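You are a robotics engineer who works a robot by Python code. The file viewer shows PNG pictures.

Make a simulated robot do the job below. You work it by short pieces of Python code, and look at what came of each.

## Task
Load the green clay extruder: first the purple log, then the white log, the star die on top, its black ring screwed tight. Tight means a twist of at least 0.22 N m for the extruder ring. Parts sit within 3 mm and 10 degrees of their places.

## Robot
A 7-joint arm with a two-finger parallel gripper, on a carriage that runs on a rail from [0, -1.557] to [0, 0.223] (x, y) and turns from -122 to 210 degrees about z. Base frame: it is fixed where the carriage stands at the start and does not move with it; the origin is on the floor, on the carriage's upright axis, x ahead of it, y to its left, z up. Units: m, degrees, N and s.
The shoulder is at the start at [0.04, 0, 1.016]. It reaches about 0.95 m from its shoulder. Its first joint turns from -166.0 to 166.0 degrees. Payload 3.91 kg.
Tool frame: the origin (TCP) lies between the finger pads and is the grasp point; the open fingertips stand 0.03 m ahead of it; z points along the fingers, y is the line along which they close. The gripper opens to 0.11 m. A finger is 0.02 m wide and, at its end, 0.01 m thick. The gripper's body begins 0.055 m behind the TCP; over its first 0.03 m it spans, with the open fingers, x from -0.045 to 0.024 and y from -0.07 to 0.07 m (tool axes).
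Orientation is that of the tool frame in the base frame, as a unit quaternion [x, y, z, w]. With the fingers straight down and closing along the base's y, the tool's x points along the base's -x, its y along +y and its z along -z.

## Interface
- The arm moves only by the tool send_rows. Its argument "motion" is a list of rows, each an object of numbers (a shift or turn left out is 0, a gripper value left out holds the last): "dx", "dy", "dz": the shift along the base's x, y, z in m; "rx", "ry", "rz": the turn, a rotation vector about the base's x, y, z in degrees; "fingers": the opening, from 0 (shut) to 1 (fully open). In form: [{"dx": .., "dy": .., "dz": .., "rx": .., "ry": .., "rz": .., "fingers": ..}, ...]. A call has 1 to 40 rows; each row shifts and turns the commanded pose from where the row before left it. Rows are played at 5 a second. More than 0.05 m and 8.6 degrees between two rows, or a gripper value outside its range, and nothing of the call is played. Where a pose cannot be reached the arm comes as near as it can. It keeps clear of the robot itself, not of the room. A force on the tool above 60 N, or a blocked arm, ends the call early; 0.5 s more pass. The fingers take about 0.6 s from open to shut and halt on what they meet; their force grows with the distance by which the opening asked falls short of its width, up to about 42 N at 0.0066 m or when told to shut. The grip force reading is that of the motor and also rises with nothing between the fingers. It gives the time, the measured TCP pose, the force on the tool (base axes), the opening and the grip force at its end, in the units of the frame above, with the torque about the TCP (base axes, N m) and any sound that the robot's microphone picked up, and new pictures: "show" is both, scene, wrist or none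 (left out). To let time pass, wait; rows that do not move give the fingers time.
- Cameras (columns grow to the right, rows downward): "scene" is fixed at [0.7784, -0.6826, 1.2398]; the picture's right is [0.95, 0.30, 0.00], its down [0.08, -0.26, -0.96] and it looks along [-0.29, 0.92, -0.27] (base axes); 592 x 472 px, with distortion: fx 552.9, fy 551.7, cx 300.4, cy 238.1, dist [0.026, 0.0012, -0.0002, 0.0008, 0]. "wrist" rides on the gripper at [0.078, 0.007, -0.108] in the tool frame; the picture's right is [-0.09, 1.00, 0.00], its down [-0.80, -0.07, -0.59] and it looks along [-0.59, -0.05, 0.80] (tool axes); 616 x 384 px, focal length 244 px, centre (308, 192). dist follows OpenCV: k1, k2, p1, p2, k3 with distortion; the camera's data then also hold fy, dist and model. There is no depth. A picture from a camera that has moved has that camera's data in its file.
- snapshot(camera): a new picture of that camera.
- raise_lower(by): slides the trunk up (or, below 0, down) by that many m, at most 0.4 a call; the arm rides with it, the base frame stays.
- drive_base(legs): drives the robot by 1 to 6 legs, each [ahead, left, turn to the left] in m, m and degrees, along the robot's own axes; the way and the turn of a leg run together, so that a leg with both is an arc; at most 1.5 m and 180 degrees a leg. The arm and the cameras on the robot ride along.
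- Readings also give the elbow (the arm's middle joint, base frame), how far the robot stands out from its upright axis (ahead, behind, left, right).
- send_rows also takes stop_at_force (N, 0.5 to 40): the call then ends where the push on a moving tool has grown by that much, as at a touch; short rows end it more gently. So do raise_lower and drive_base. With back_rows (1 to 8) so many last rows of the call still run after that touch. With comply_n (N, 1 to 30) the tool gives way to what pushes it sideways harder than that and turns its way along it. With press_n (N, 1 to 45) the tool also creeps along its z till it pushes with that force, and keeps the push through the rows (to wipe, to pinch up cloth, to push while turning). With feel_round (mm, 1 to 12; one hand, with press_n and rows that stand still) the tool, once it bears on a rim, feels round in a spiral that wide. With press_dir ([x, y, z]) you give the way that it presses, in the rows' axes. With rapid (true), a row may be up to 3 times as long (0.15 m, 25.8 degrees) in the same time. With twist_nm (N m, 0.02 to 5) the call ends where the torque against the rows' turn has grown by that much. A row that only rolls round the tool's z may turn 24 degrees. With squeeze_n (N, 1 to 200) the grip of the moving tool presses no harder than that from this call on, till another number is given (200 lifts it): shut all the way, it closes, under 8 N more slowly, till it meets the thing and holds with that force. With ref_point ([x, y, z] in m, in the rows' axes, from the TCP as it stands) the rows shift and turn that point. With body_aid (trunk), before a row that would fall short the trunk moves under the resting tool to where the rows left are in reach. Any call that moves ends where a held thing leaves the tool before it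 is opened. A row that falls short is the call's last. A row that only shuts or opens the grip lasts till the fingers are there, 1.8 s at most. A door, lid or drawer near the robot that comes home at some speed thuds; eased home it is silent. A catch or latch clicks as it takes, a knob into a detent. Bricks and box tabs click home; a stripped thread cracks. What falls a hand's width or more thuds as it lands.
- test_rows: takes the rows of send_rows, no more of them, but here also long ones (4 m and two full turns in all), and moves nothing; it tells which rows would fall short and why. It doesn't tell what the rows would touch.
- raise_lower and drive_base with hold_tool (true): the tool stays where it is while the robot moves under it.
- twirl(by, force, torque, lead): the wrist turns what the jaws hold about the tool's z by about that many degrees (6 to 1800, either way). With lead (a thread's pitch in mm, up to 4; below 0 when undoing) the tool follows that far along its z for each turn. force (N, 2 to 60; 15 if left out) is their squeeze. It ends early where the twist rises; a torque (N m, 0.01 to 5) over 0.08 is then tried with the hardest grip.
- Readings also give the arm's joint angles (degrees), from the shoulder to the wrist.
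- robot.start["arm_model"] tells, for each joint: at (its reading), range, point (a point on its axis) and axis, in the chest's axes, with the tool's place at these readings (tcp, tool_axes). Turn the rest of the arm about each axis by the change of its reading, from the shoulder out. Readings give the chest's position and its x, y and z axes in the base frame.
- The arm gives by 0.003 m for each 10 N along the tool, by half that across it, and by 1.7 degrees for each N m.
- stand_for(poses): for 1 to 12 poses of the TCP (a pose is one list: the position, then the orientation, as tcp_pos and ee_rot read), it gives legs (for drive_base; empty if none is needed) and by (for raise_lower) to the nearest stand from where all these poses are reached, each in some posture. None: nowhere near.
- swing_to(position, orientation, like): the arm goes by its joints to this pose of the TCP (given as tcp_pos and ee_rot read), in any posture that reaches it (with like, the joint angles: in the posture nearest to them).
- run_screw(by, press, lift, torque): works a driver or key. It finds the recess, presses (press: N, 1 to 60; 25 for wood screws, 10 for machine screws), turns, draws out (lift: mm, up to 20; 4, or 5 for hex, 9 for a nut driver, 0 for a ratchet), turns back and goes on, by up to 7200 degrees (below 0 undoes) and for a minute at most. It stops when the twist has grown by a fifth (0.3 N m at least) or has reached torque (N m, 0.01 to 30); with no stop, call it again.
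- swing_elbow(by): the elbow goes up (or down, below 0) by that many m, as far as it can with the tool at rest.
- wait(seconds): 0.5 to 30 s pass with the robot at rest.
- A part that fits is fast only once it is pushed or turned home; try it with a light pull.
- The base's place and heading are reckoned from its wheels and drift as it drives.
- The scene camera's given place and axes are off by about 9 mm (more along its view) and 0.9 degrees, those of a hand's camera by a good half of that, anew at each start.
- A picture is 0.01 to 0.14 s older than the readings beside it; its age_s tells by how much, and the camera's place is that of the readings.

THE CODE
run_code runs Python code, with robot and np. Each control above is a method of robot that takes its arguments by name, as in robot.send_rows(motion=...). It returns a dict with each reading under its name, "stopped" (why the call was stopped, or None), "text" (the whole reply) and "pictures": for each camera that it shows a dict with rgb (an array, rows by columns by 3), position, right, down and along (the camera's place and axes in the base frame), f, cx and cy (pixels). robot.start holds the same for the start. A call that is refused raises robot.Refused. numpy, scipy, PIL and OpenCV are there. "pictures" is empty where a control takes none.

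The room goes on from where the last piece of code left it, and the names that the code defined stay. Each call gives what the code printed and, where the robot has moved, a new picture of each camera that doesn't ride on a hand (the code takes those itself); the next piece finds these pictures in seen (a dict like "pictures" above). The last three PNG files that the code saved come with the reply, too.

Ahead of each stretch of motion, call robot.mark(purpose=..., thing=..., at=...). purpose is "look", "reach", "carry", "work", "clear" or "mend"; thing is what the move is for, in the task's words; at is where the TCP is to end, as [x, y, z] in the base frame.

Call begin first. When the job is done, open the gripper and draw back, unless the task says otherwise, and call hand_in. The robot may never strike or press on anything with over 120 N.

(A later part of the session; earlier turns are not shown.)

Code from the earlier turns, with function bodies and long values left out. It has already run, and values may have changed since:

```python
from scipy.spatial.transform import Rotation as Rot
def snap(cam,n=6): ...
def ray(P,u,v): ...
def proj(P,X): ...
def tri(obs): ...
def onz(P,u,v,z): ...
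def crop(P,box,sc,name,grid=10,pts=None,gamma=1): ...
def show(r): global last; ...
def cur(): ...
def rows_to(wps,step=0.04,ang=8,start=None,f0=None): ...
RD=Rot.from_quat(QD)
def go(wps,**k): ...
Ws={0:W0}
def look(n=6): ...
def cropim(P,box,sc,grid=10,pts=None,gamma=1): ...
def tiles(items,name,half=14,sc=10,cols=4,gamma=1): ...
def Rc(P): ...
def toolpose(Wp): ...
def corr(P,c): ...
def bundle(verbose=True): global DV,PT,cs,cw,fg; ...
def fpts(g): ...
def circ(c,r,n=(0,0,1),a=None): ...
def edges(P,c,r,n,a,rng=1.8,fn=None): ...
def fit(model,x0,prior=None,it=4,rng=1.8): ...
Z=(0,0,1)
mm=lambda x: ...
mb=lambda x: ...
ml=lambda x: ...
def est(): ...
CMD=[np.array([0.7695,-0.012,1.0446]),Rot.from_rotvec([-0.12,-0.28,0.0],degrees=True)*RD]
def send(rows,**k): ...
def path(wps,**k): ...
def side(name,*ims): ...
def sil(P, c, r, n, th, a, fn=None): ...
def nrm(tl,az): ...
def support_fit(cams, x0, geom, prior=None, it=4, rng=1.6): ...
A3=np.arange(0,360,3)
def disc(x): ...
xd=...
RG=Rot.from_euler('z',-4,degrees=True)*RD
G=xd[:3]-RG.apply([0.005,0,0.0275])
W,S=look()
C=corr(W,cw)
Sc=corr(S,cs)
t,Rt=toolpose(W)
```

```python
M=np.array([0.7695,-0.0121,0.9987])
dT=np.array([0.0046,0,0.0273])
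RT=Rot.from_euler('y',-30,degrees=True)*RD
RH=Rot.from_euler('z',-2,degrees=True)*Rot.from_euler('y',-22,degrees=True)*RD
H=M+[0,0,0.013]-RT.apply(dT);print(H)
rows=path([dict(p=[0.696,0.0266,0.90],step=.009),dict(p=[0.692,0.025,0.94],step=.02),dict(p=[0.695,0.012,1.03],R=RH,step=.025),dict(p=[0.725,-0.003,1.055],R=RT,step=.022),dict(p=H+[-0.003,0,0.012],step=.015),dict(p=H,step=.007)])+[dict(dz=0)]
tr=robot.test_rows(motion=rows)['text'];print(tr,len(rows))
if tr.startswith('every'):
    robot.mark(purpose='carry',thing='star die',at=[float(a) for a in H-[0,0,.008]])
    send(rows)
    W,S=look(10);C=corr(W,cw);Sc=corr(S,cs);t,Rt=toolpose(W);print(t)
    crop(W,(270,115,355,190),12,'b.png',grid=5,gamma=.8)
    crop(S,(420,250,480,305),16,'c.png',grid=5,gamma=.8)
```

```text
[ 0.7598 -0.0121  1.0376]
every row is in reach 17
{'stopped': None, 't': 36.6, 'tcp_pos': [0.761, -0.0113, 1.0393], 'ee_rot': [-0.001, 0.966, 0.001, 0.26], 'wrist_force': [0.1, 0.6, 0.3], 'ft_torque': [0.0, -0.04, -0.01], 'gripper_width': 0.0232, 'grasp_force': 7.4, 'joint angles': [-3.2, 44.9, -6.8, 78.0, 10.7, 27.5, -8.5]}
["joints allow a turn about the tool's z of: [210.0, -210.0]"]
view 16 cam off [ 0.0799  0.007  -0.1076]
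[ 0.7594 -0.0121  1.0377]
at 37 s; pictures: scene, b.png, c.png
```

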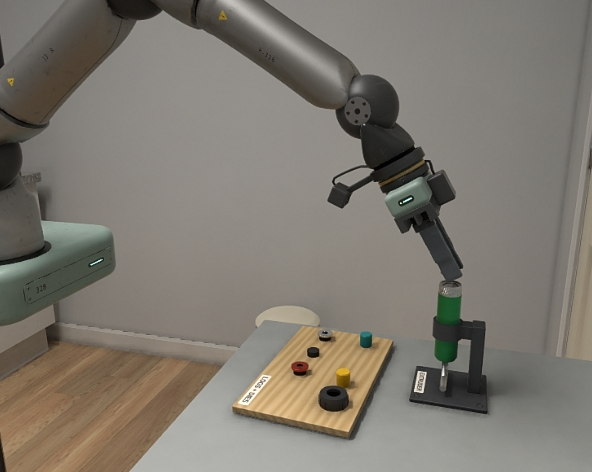

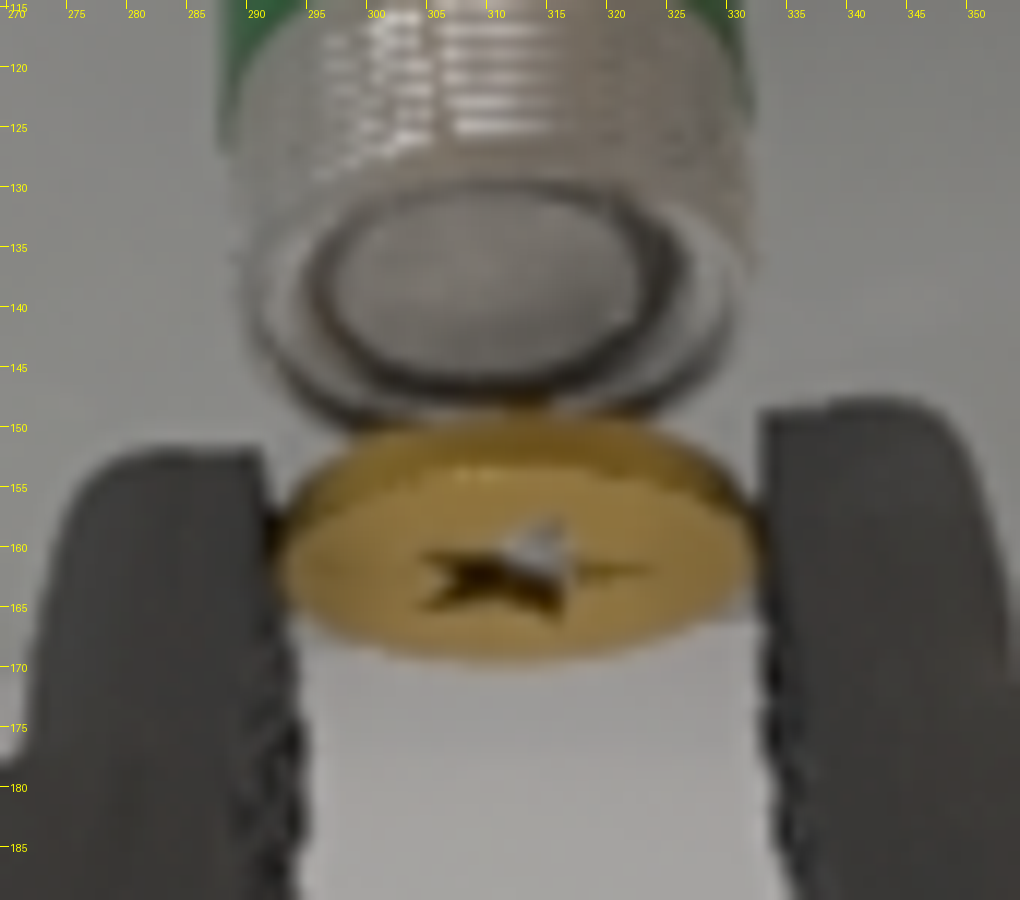

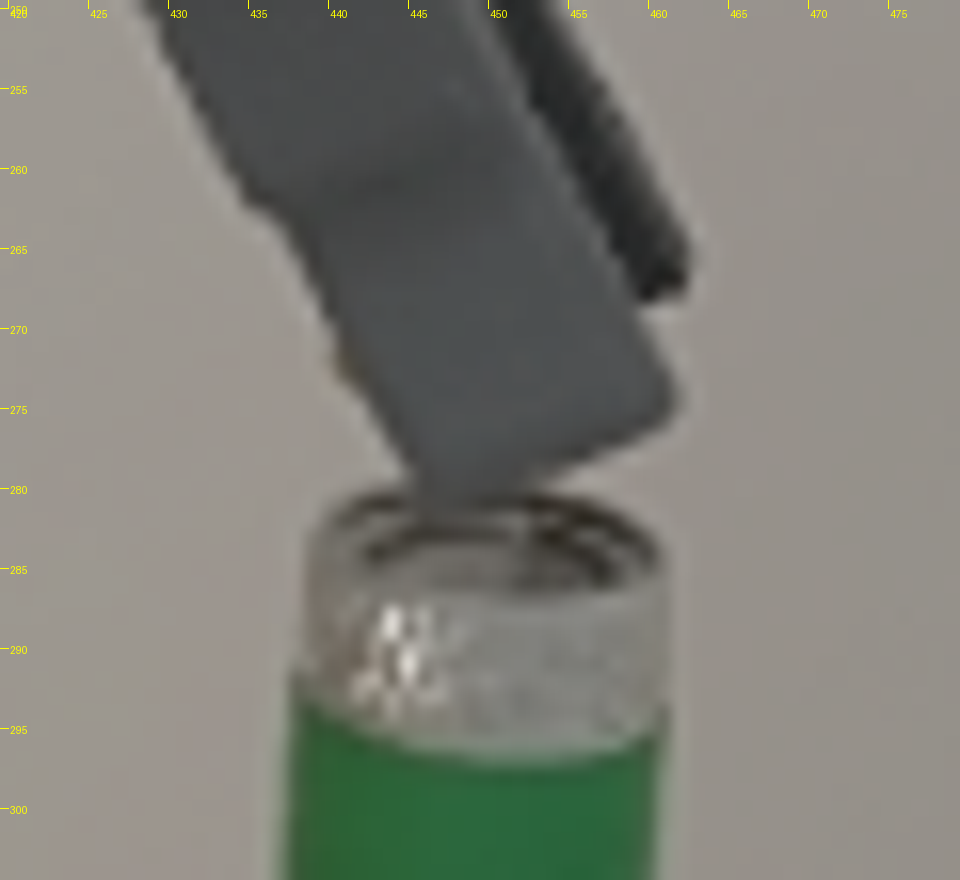

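```python
def dmodel(x): # in tool frame
    n=Rot.from_rotvec([x[4],x[3],0]).apply([0,0,-1.]);nw=Rt@n;c=t+Rt@x[:3]
    return np.vstack([circ(c+s*nw*x[6]/2,x[5],nw,A3) for s in(-1,1)])
xh,e=support_fit([(C,np.r_[-150:-29:6,30:151:6]),(Sc,np.r_[170,180,190])],np.r_[dT,np.radians(35),0,.012,.003],dmodel,prior=lambda x:[(x[5]-.012)/.0001,(x[6]-.003)/.0002,x[1]/.0004,(x[2]-.0273)/.0007])
print(xh,np.degrees(xh[3:5]),e);dc=t+Rt@xh[:3];print('die',dc)
xm,e,E=fit(lambda x:[(C,x[:3],x[3],Z,np.r_[40:130:6,-130:-39:6,170:191:10])],np.r_[M-[0,0,.002],.0098],prior=lambda x:[(x[3]-.0099)/.0002,(x[0]-M[0])/.0007]);print('bore',xm,e)
pts=np.vstack([dmodel(xh)[::4],circ(M,.0142),circ(M-[0,0,.002],.0099),[t+Rt@p for p in fpts(.0232)]])
crop(W,(270,115,355,190),12,'b.png',grid=5,gamma=.8,pts=proj(C,pts))
crop(S,(420,250,480,305),16,'c.png',grid=5,gamma=.8,pts=proj(Sc,pts))
```

```text
[ 0.0043 -0.      0.0269  0.6113 -0.0345  0.0119  0.0029] [35.0238 -1.9778] 0.3904945008267587
die [ 0.7692 -0.0122  1.0123]
bore [ 0.7696 -0.0123  0.9949  0.0098] 0.665213768342912
at 37 s; pictures: b.png, c.png
```

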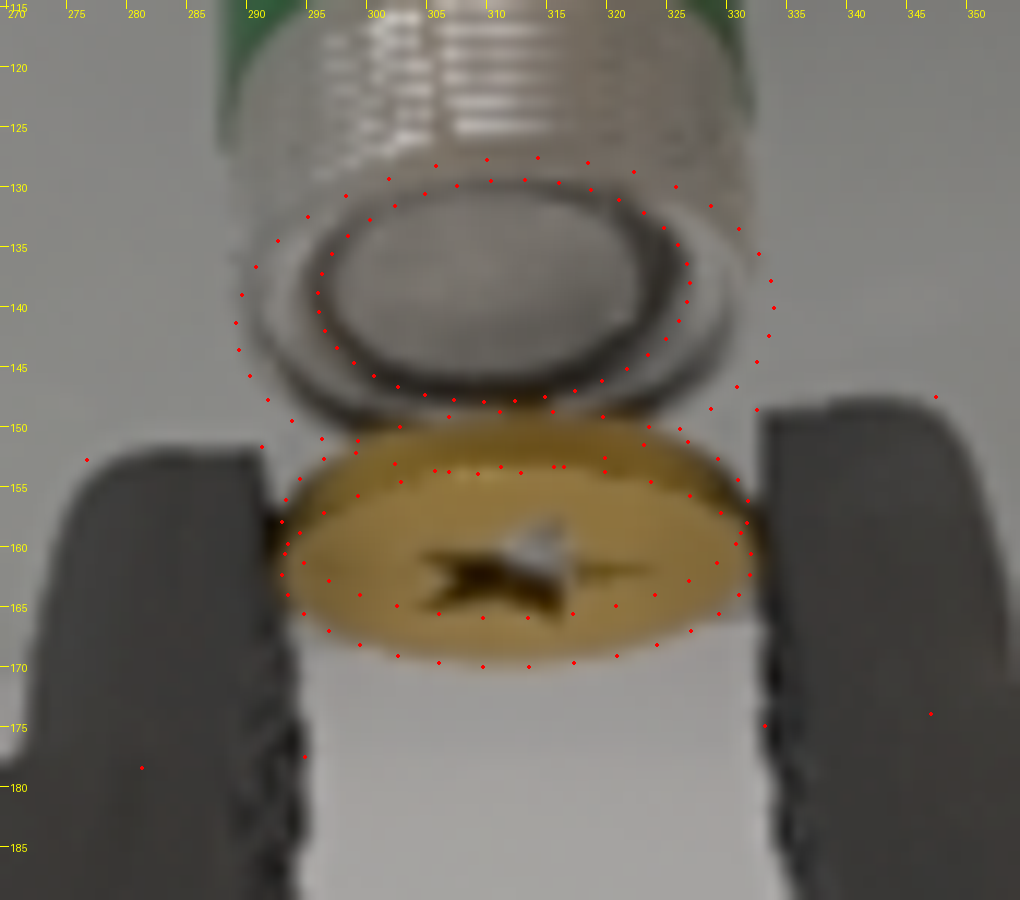

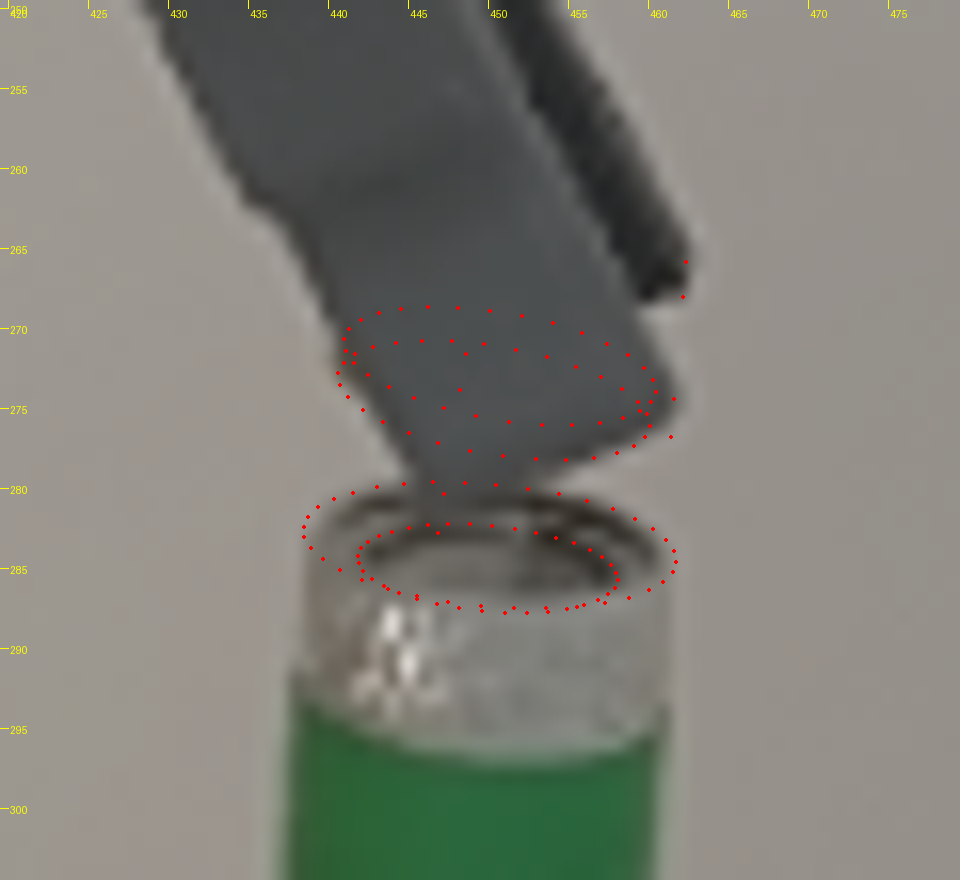

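```python
r=send(path([dict(p=CMD[0]+[0.0004,-0.0003,-0.0078],step=.002)]),stop_at_force=3)
W,S=look(10);C=corr(W,cw);Sc=corr(S,cs);t,Rt=toolpose(W);print(t,'die',t+Rt@xh[:3])
pts=np.vstack([dmodel(xh)[::4],circ(M,.0142),circ(M-[0,0,.002],.0099),circ(M-[0,0,.0135],.0145),[t+Rt@p for p in fpts(.0232)]])
crop(W,(270,105,355,185),12,'b.png',grid=5,gamma=.8,pts=proj(C,pts))
side('c.png',cropim(S,(430,260,470,302),16,grid=5,gamma=.8,pts=proj(Sc,pts)),cropim(S,(430,260,470,302),16,grid=5,gamma=.8))
```

```text
{'stopped': None, 't': 37.9, 'tcp_pos': [0.759, -0.0128, 1.0302], 'ee_rot': [-0.001, 0.966, 0.001, 0.26], 'wrist_force': [0.1, -0.2, 0.0], 'ft_torque': [0.0, 0.04, -0.02], 'gripper_width': 0.0232, 'grasp_force': 7.1, 'joint angles': [-3.0, 45.5, -6.6, 78.2, 10.8, 26.6, -8.7]}
["joints allow a turn about the tool's z of: [210.0, -210.0]"]
view 17 cam off [ 0.0771  0.0072 -0.1082]
[ 0.7596 -0.0131  1.0308] die [ 0.7695 -0.0132  1.0053]
at 38 s; pictures: scene, b.png, c.png
```

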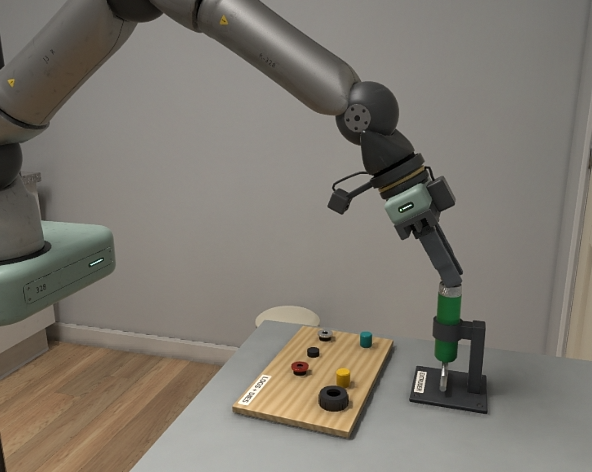

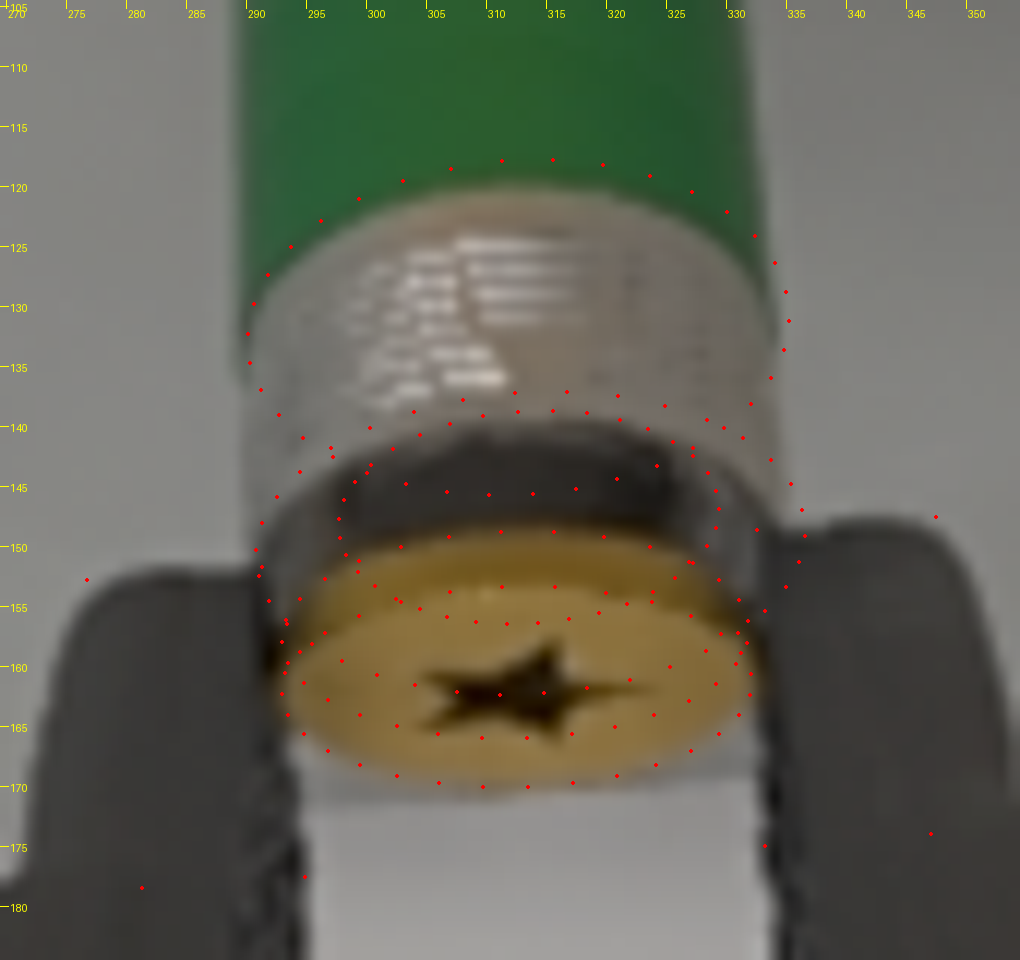

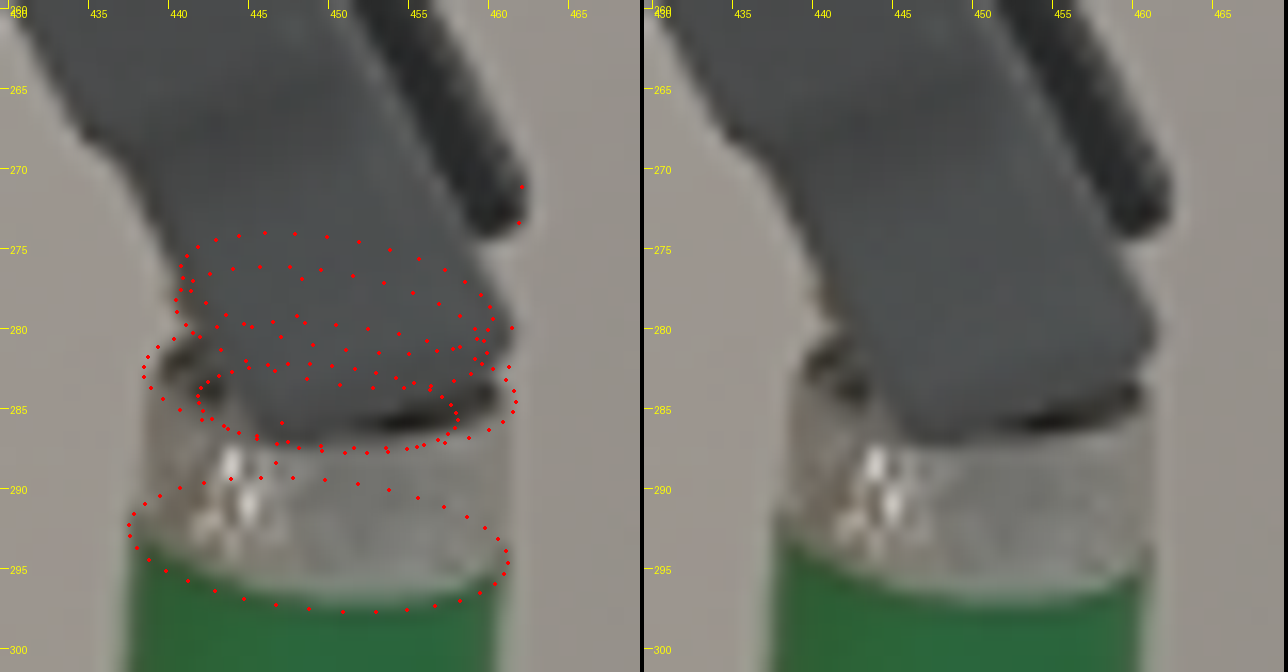

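```python
r=send([dict(dx=0.0003,dy=0.0004,dz=-0.0009),dict(dz=0)],stop_at_force=3)
robot.mark(purpose='clear',thing='star die',at=[float(a) for a in CMD[0]])
send([dict(fingers=0.25),dict(fingers=0.32)])
W,S=look(10);C=corr(W,cw);Sc=corr(S,cs);t,Rt=toolpose(W)
crop(W,(270,105,355,185),12,'b.png',grid=5,gamma=.8)
crop(S,(430,260,470,302),16,'c.png',grid=5,gamma=.8)
```

```text
{'stopped': "stopped in row 2: the force on the tool changed by as much as was asked; the commanded pose now lies on the row's line, as far along as the tool got", 't': 38.9, 'tcp_pos': [0.7593, -0.0125, 1.0302], 'ee_rot': [-0.001, 0.966, 0.001, 0.26], 'wrist_force': [-0.4, 0.8, 0.2], 'ft_torque': [0.01, -0.01, 0.01], 'gripper_width': 0.0232, 'grasp_force': 7.7, 'joint angles': [-3.0, 45.6, -6.6, 78.1, 10.8, 26.8, -8.7]}
["joints allow a turn about the tool's z of: [210.0, -210.0]", "stopped in row 2: the force on the tool changed by as much as was asked; the commanded pose now lies on the row's line, as far along as the tool got"]
{'stopped': None, 't': 39.4, 'tcp_pos': [0.7593, -0.0127, 1.0303], 'ee_rot': [-0.001, 0.966, 0.001, 0.26], 'wrist_force': [-0.6, -0.5, 0.7], 'ft_torque': [0.0, 0.01, 0.0], 'gripper_width': 0.0353, 'grasp_force': 0.1, 'joint angles': [-3.0, 45.6, -6.6, 78.1, 10.8, 26.8, -8.7]}
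['mean force: [-0.04, 0.18, -0.32]', "joints allow a turn about the tool's z of: [210.0, -210.0]"]
view 18 cam off [ 0.077   0.0072 -0.1083]
at 39 s; pictures: scene, b.png, c.png
```

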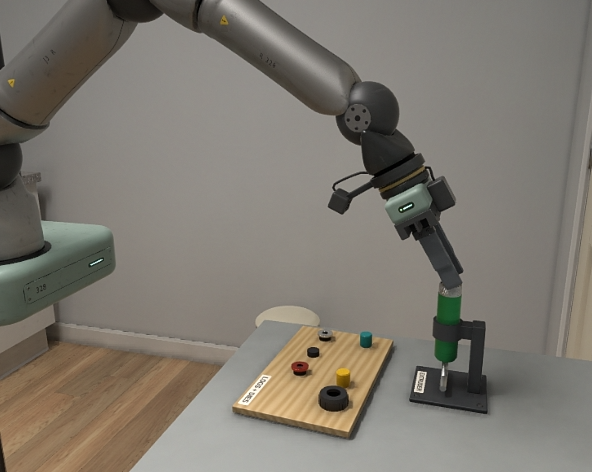

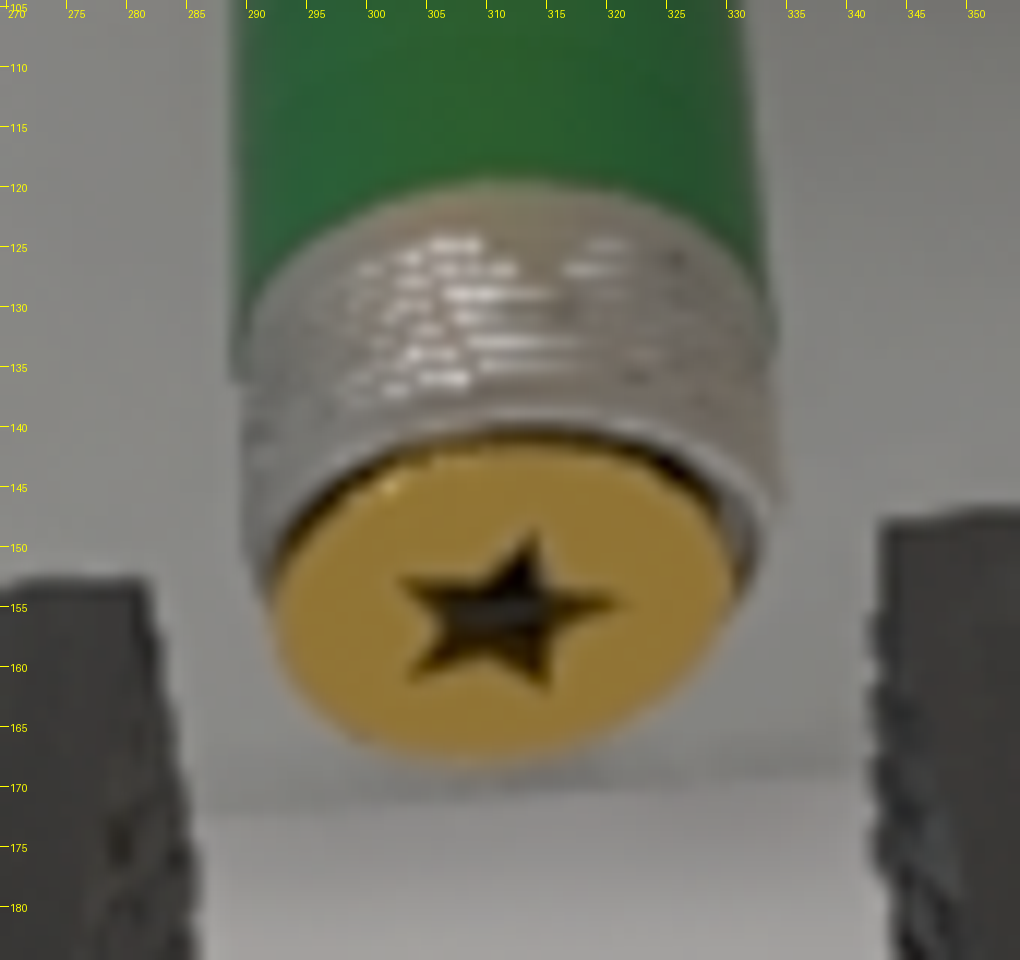

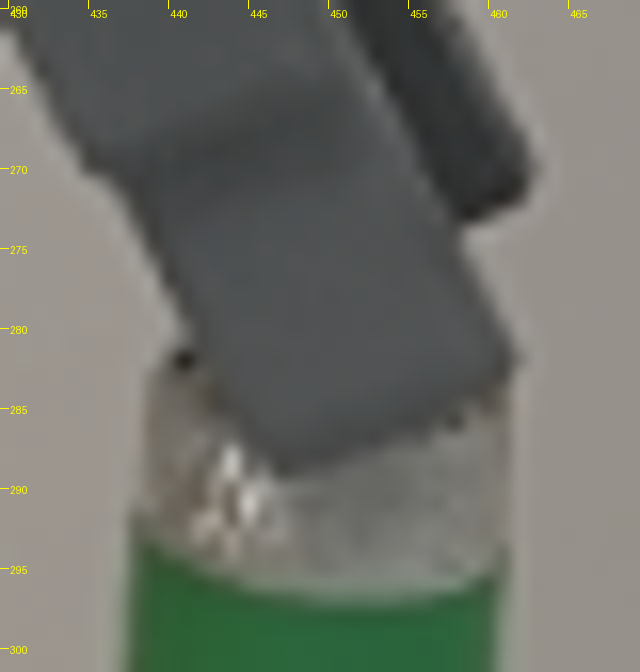

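```python
gold=lambda im:(im[...,0]-im[...,2])
def nxy(a,b): n=np.array([a,b,1.]);return n/np.linalg.norm(n)
grn=lambda im:(im[...,1]-im[...,0])
def neck(C,z0=0.9865):
    x,e,E=fit(lambda x:[(C,x[:3],x[3],Z,np.arange(105,256,5),grn)],[M[0],M[1],z0,.0141],prior=lambda x:[(x[0]-M[0])/.0005,(x[3]-.0141)/.0002]);return x,e
print('neck',neck(C))
for rr in (.0116,.0119):
    xs,e,E=fit(lambda x:[(C,x[:3],rr,nxy(x[3],x[4]),np.arange(0,360,6),gold)],np.r_[M+[.001,-.001,.002],-.15,.08],prior=lambda x:[(x[0]-M[0]-.001)/.002]);print(xs,np.degrees(np.arctan(np.hypot(*xs[3:5]))),e)
crop(W,(275,110,350,180),13,'b.png',grid=5,gamma=.8,pts=proj(C,np.vstack([circ(xs[:3],rr,nxy(*xs[3:5])),circ(M+[0,-.0007,0],.014)])))
```

```text
neck (array([ 0.7696, -0.0128,  0.9857,  0.0136]), np.float64(0.295711703652324))
[ 0.768  -0.0135  1.003  -0.2029  0.0755] 12.217095852597822 0.1335613185566483
[ 0.771  -0.0136  1.0011 -0.2002  0.0753] 12.072574226861406 0.11688772656723781
at 39 s; pictures: b.png
```

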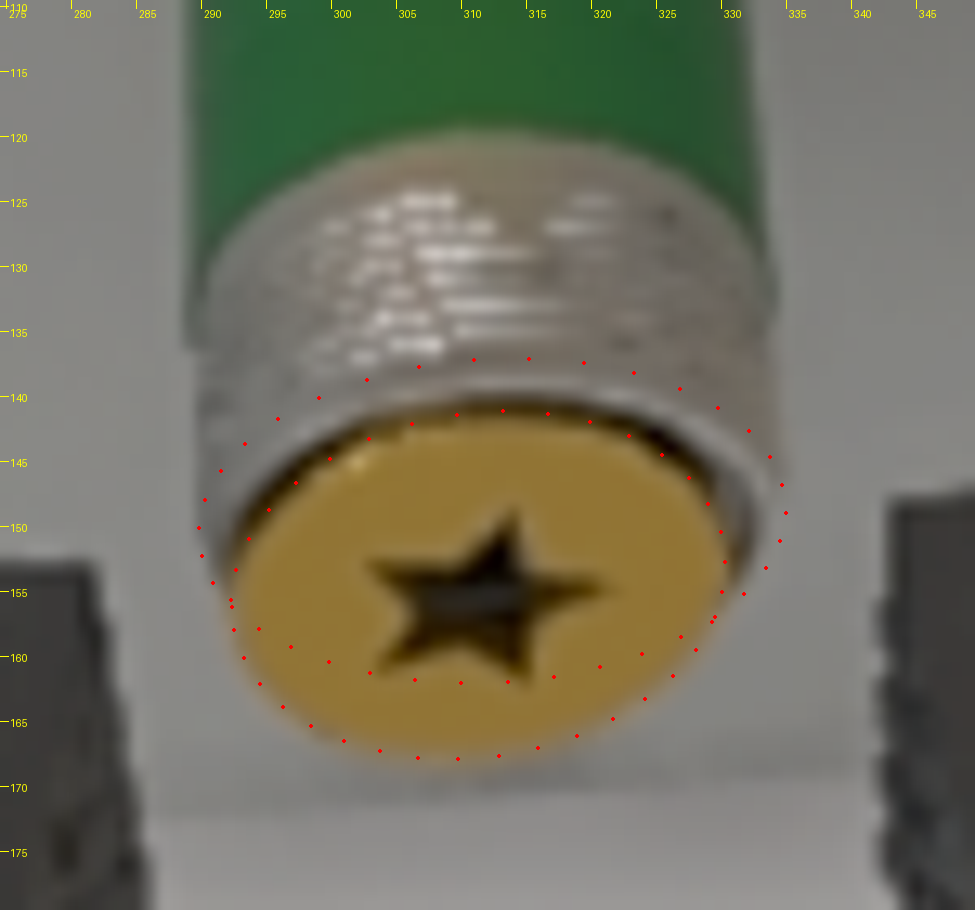

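```python
CMD[0]=np.array([0.7603,-0.0122,1.0293]);CMD[1]=RT
RY=Rot.from_euler('z',70,degrees=True)*RD
from scipy.spatial.transform import Slerp
sl=Slerp([0,1],Rot.concatenate([RT,RY]))
tip=np.array([0,0,.03]);wps=[dict(p=CMD[0]+[0,0,.008])]
for s,h in zip(np.linspace(.1,1,10),[.020,.022,.022,.022,.021,.02,.018,.016,.014,.012]):
    R=sl(s);wps.append(dict(p=np.array([0.7695+.003*(1-s),-0.0125,M[2]+h])-R.apply(tip),R=R))
rows=path(wps)+[dict(dz=0)]
tr=robot.test_rows(motion=rows)['text'];print(tr,len(rows))
if tr.startswith('every'):
    robot.mark(purpose='mend',thing='star die',at=[0.7695,-0.0125,1.03])
    send(rows)
    W,S=look(10);C=corr(W,cw);Sc=corr(S,cs);t,Rt=toolpose(W);print(t,CMD[0])
    crop(W,(270,115,355,190),12,'b.png',grid=5,gamma=.8)
    crop(S,(420,260,480,305),18,'c.png',grid=5,gamma=.8)
```

```text
every row is in reach 12
{'stopped': None, 't': 42.1, 'tcp_pos': [0.7701, -0.012, 1.0438], 'ee_rot': [-0.574, 0.819, 0.002, 0.001], 'wrist_force': [0.1, -0.3, 0.2], 'ft_torque': [0.03, -0.03, 0.03], 'gripper_width': 0.0353, 'grasp_force': 0.0, 'joint angles': [2.5, 69.2, 6.9, 25.1, -6.3, 85.9, -69.7]}
["joints allow a turn about the tool's z of: [250.0, -100.0]"]
view 19 cam off [ 0.0783  0.0066 -0.1068]
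[ 0.7703 -0.0126  1.0424] [ 0.7695 -0.0125  1.0407]
at 42 s; pictures: scene, b.png, c.png
```

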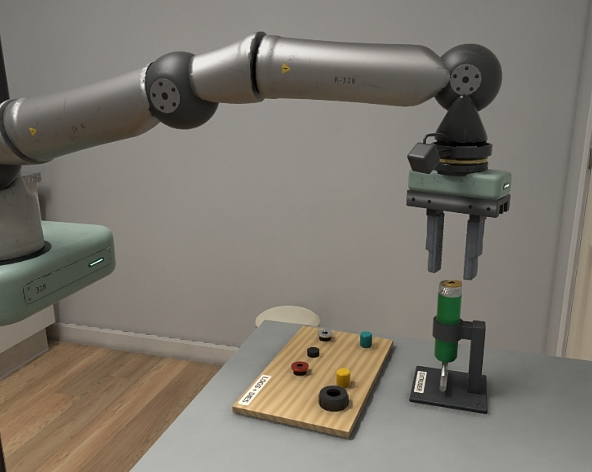

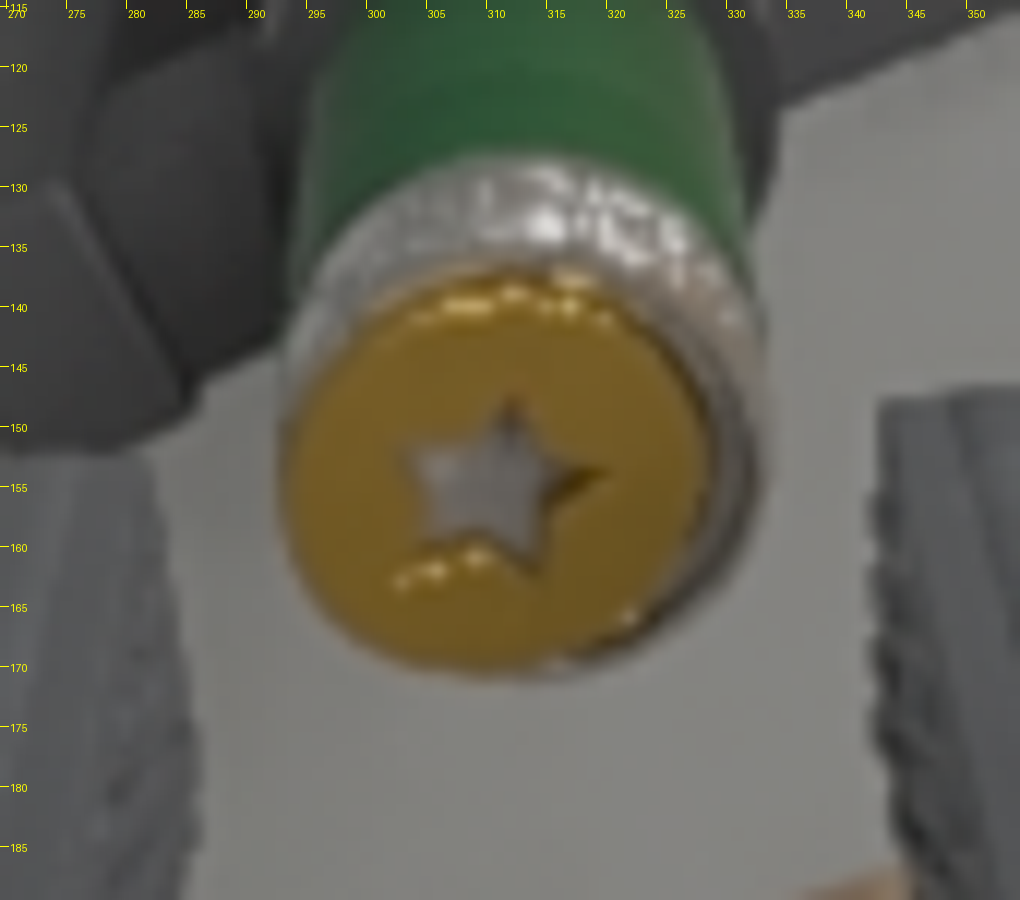

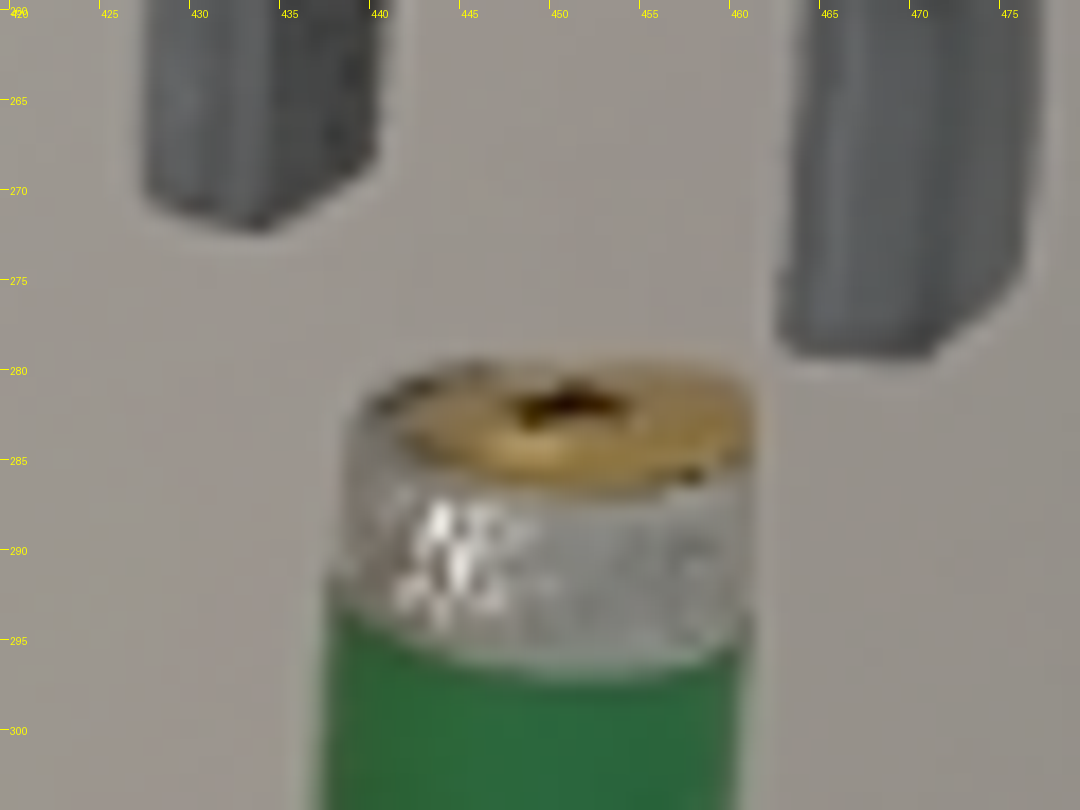

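```python
C18=corr(Ws[18],cw)
xs,e,E=fit(lambda x:[(C18,x[:3]+[0,-.0006,0],.0119,nxy(x[3],x[4]),np.arange(0,360,6),gold),(C,x[:3],.0119,nxy(x[3],x[4]),np.arange(-20,200,6),gold),(Sc,x[:3],.0119,nxy(x[3],x[4]),np.arange(0,70,10),gold)],xs);print(xs,e)
pts=np.vstack([circ(xs[:3],.0119,nxy(*xs[3:5])),circ(M,.0139),[t+Rt@p for p in fpts(.0353)]])
crop(S,(420,260,480,305),18,'c.png',grid=5,gamma=.8,pts=proj(Sc,pts))
crop(W,(270,115,355,190),12,'b.png',grid=5,gamma=.8,pts=proj(C,np.vstack([pts,t+Rt@[0,0,t[2]-M[2]]])))
```

```text
[ 0.7713 -0.013   1.001  -0.2008  0.0648] 0.23820787060102916
at 42 s; pictures: c.png, b.png
```

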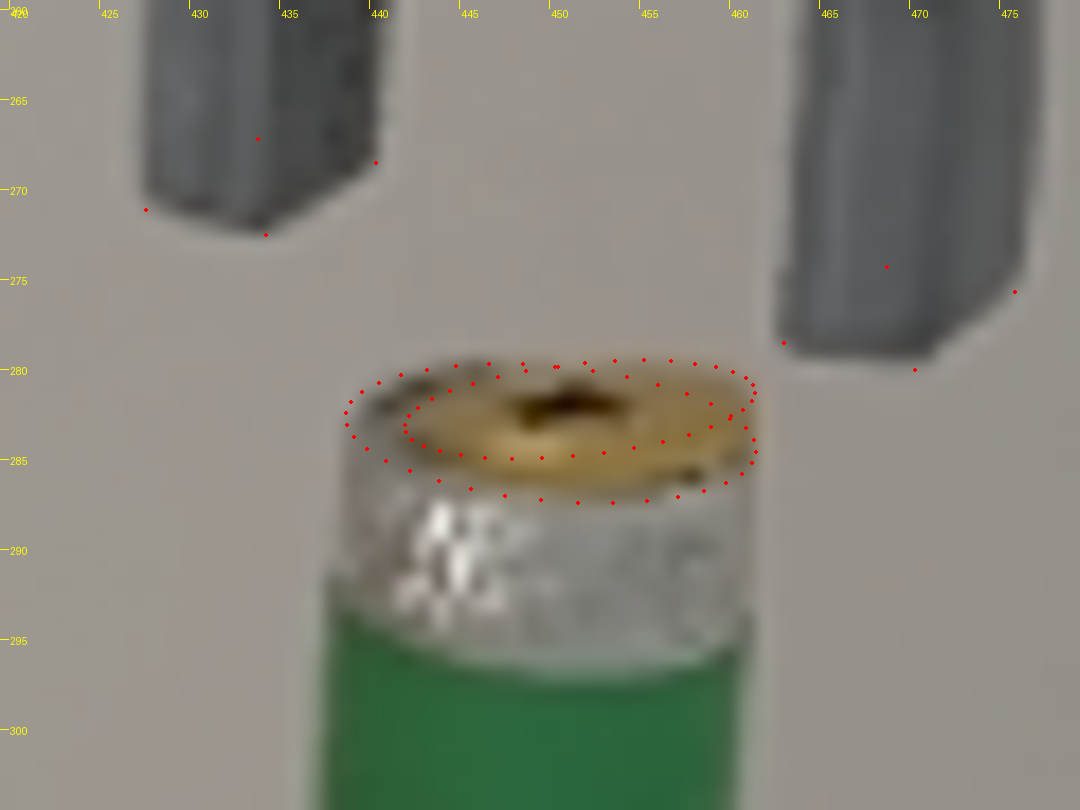

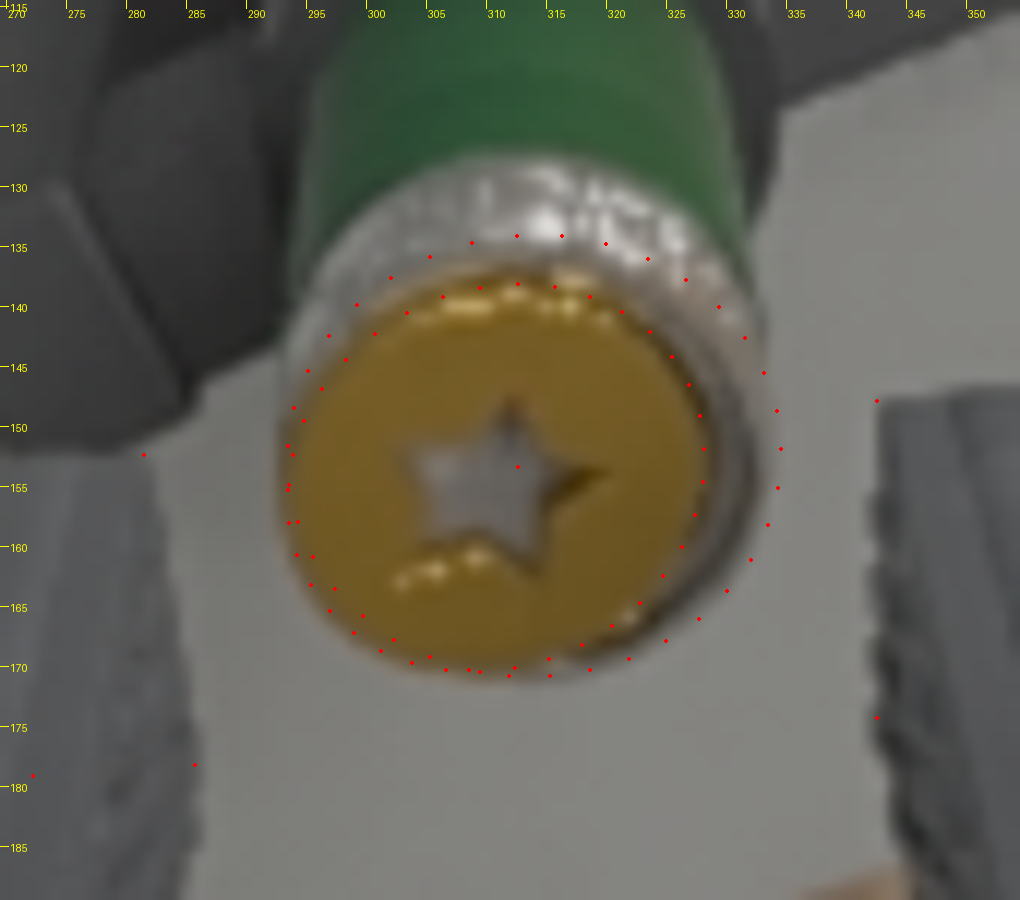

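```python
ty=RY.apply([0,1,0]);p1=CMD[0]+[0,0,-0.0125]+ty*0.001;p2=p1+ty*0.005
robot.mark(purpose='mend',thing='star die',at=[float(a) for a in p2])
r=send(path([dict(p=p1,step=.004),dict(p=p2,step=.001)]),stop_at_force=5)
W,S=look(10);C=corr(W,cw);Sc=corr(S,cs);t,Rt=toolpose(W);print(t,CMD[0])
crop(W,(270,120,355,195),12,'b.png',grid=5,gamma=.8)
crop(S,(420,260,480,305),18,'c.png',grid=5,gamma=.8)
```

```text
{'stopped': None, 't': 44.1, 'tcp_pos': [0.7657, -0.0106, 1.0288], 'ee_rot': [-0.573, 0.82, 0.002, 0.001], 'wrist_force': [0.9, -0.5, -0.1], 'ft_torque': [0.01, -0.01, 0.02], 'gripper_width': 0.0356, 'grasp_force': 0.4, 'joint angles': [2.8, 66.8, 6.9, 32.0, -6.3, 81.4, -69.1]}
["joints allow a turn about the tool's z of: [250.0, -110.0]"]
view 20 cam off [ 0.0779  0.0059 -0.1087]
[ 0.7667 -0.0112  1.0293] [ 0.7639 -0.0104  1.0282]
at 44 s; pictures: scene, b.png, c.png
```

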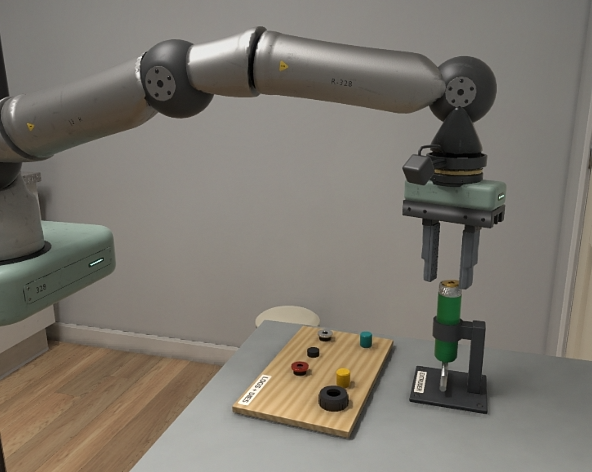

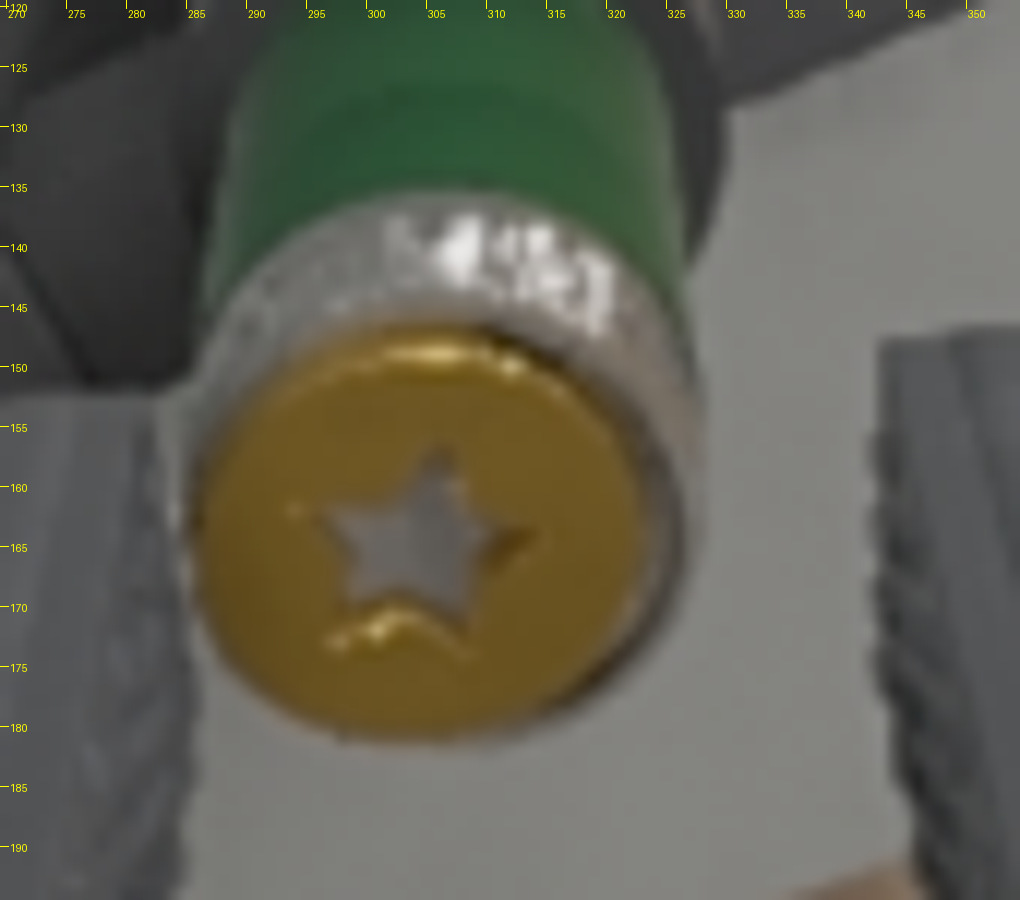

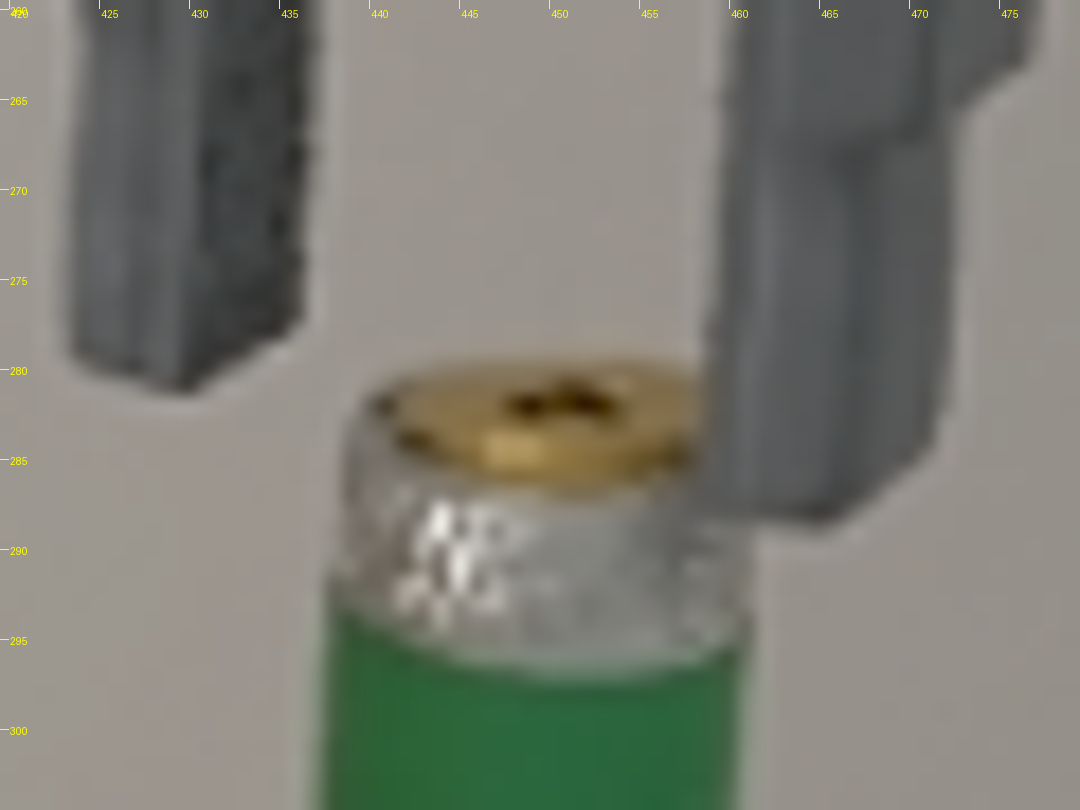

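```python
p2=CMD[0]+ty*0.0014
robot.mark(purpose='mend',thing='star die',at=[float(a) for a in p2])
r=send(path([dict(p=p2,step=.0005)]),stop_at_force=5)
W,S=look(10);C=corr(W,cw);Sc=corr(S,cs);t,Rt=toolpose(W);print(t,CMD[0])
crop(W,(270,120,355,195),12,'b.png',grid=5,gamma=.8)
crop(S,(420,260,480,305),18,'c.png',grid=5,gamma=.8)
```

```text
{'stopped': None, 't': 44.9, 'tcp_pos': [0.7655, -0.0105, 1.0288], 'ee_rot': [-0.574, 0.819, -0.001, 0.002], 'wrist_force': [2.4, -1.4, 0.5], 'ft_torque': [-0.05, -0.09, -0.01], 'gripper_width': 0.0358, 'grasp_force': 1.8, 'joint angles': [2.8, 66.3, 6.9, 32.8, -6.3, 80.7, -69.0]}
["joints allow a turn about the tool's z of: [250.0, -110.0]"]
view 21 cam off [ 0.0789  0.007  -0.1097]
[ 0.7655 -0.0113  1.0306] [ 0.7625 -0.01    1.0282]
at 45 s; pictures: scene, b.png, c.png
```

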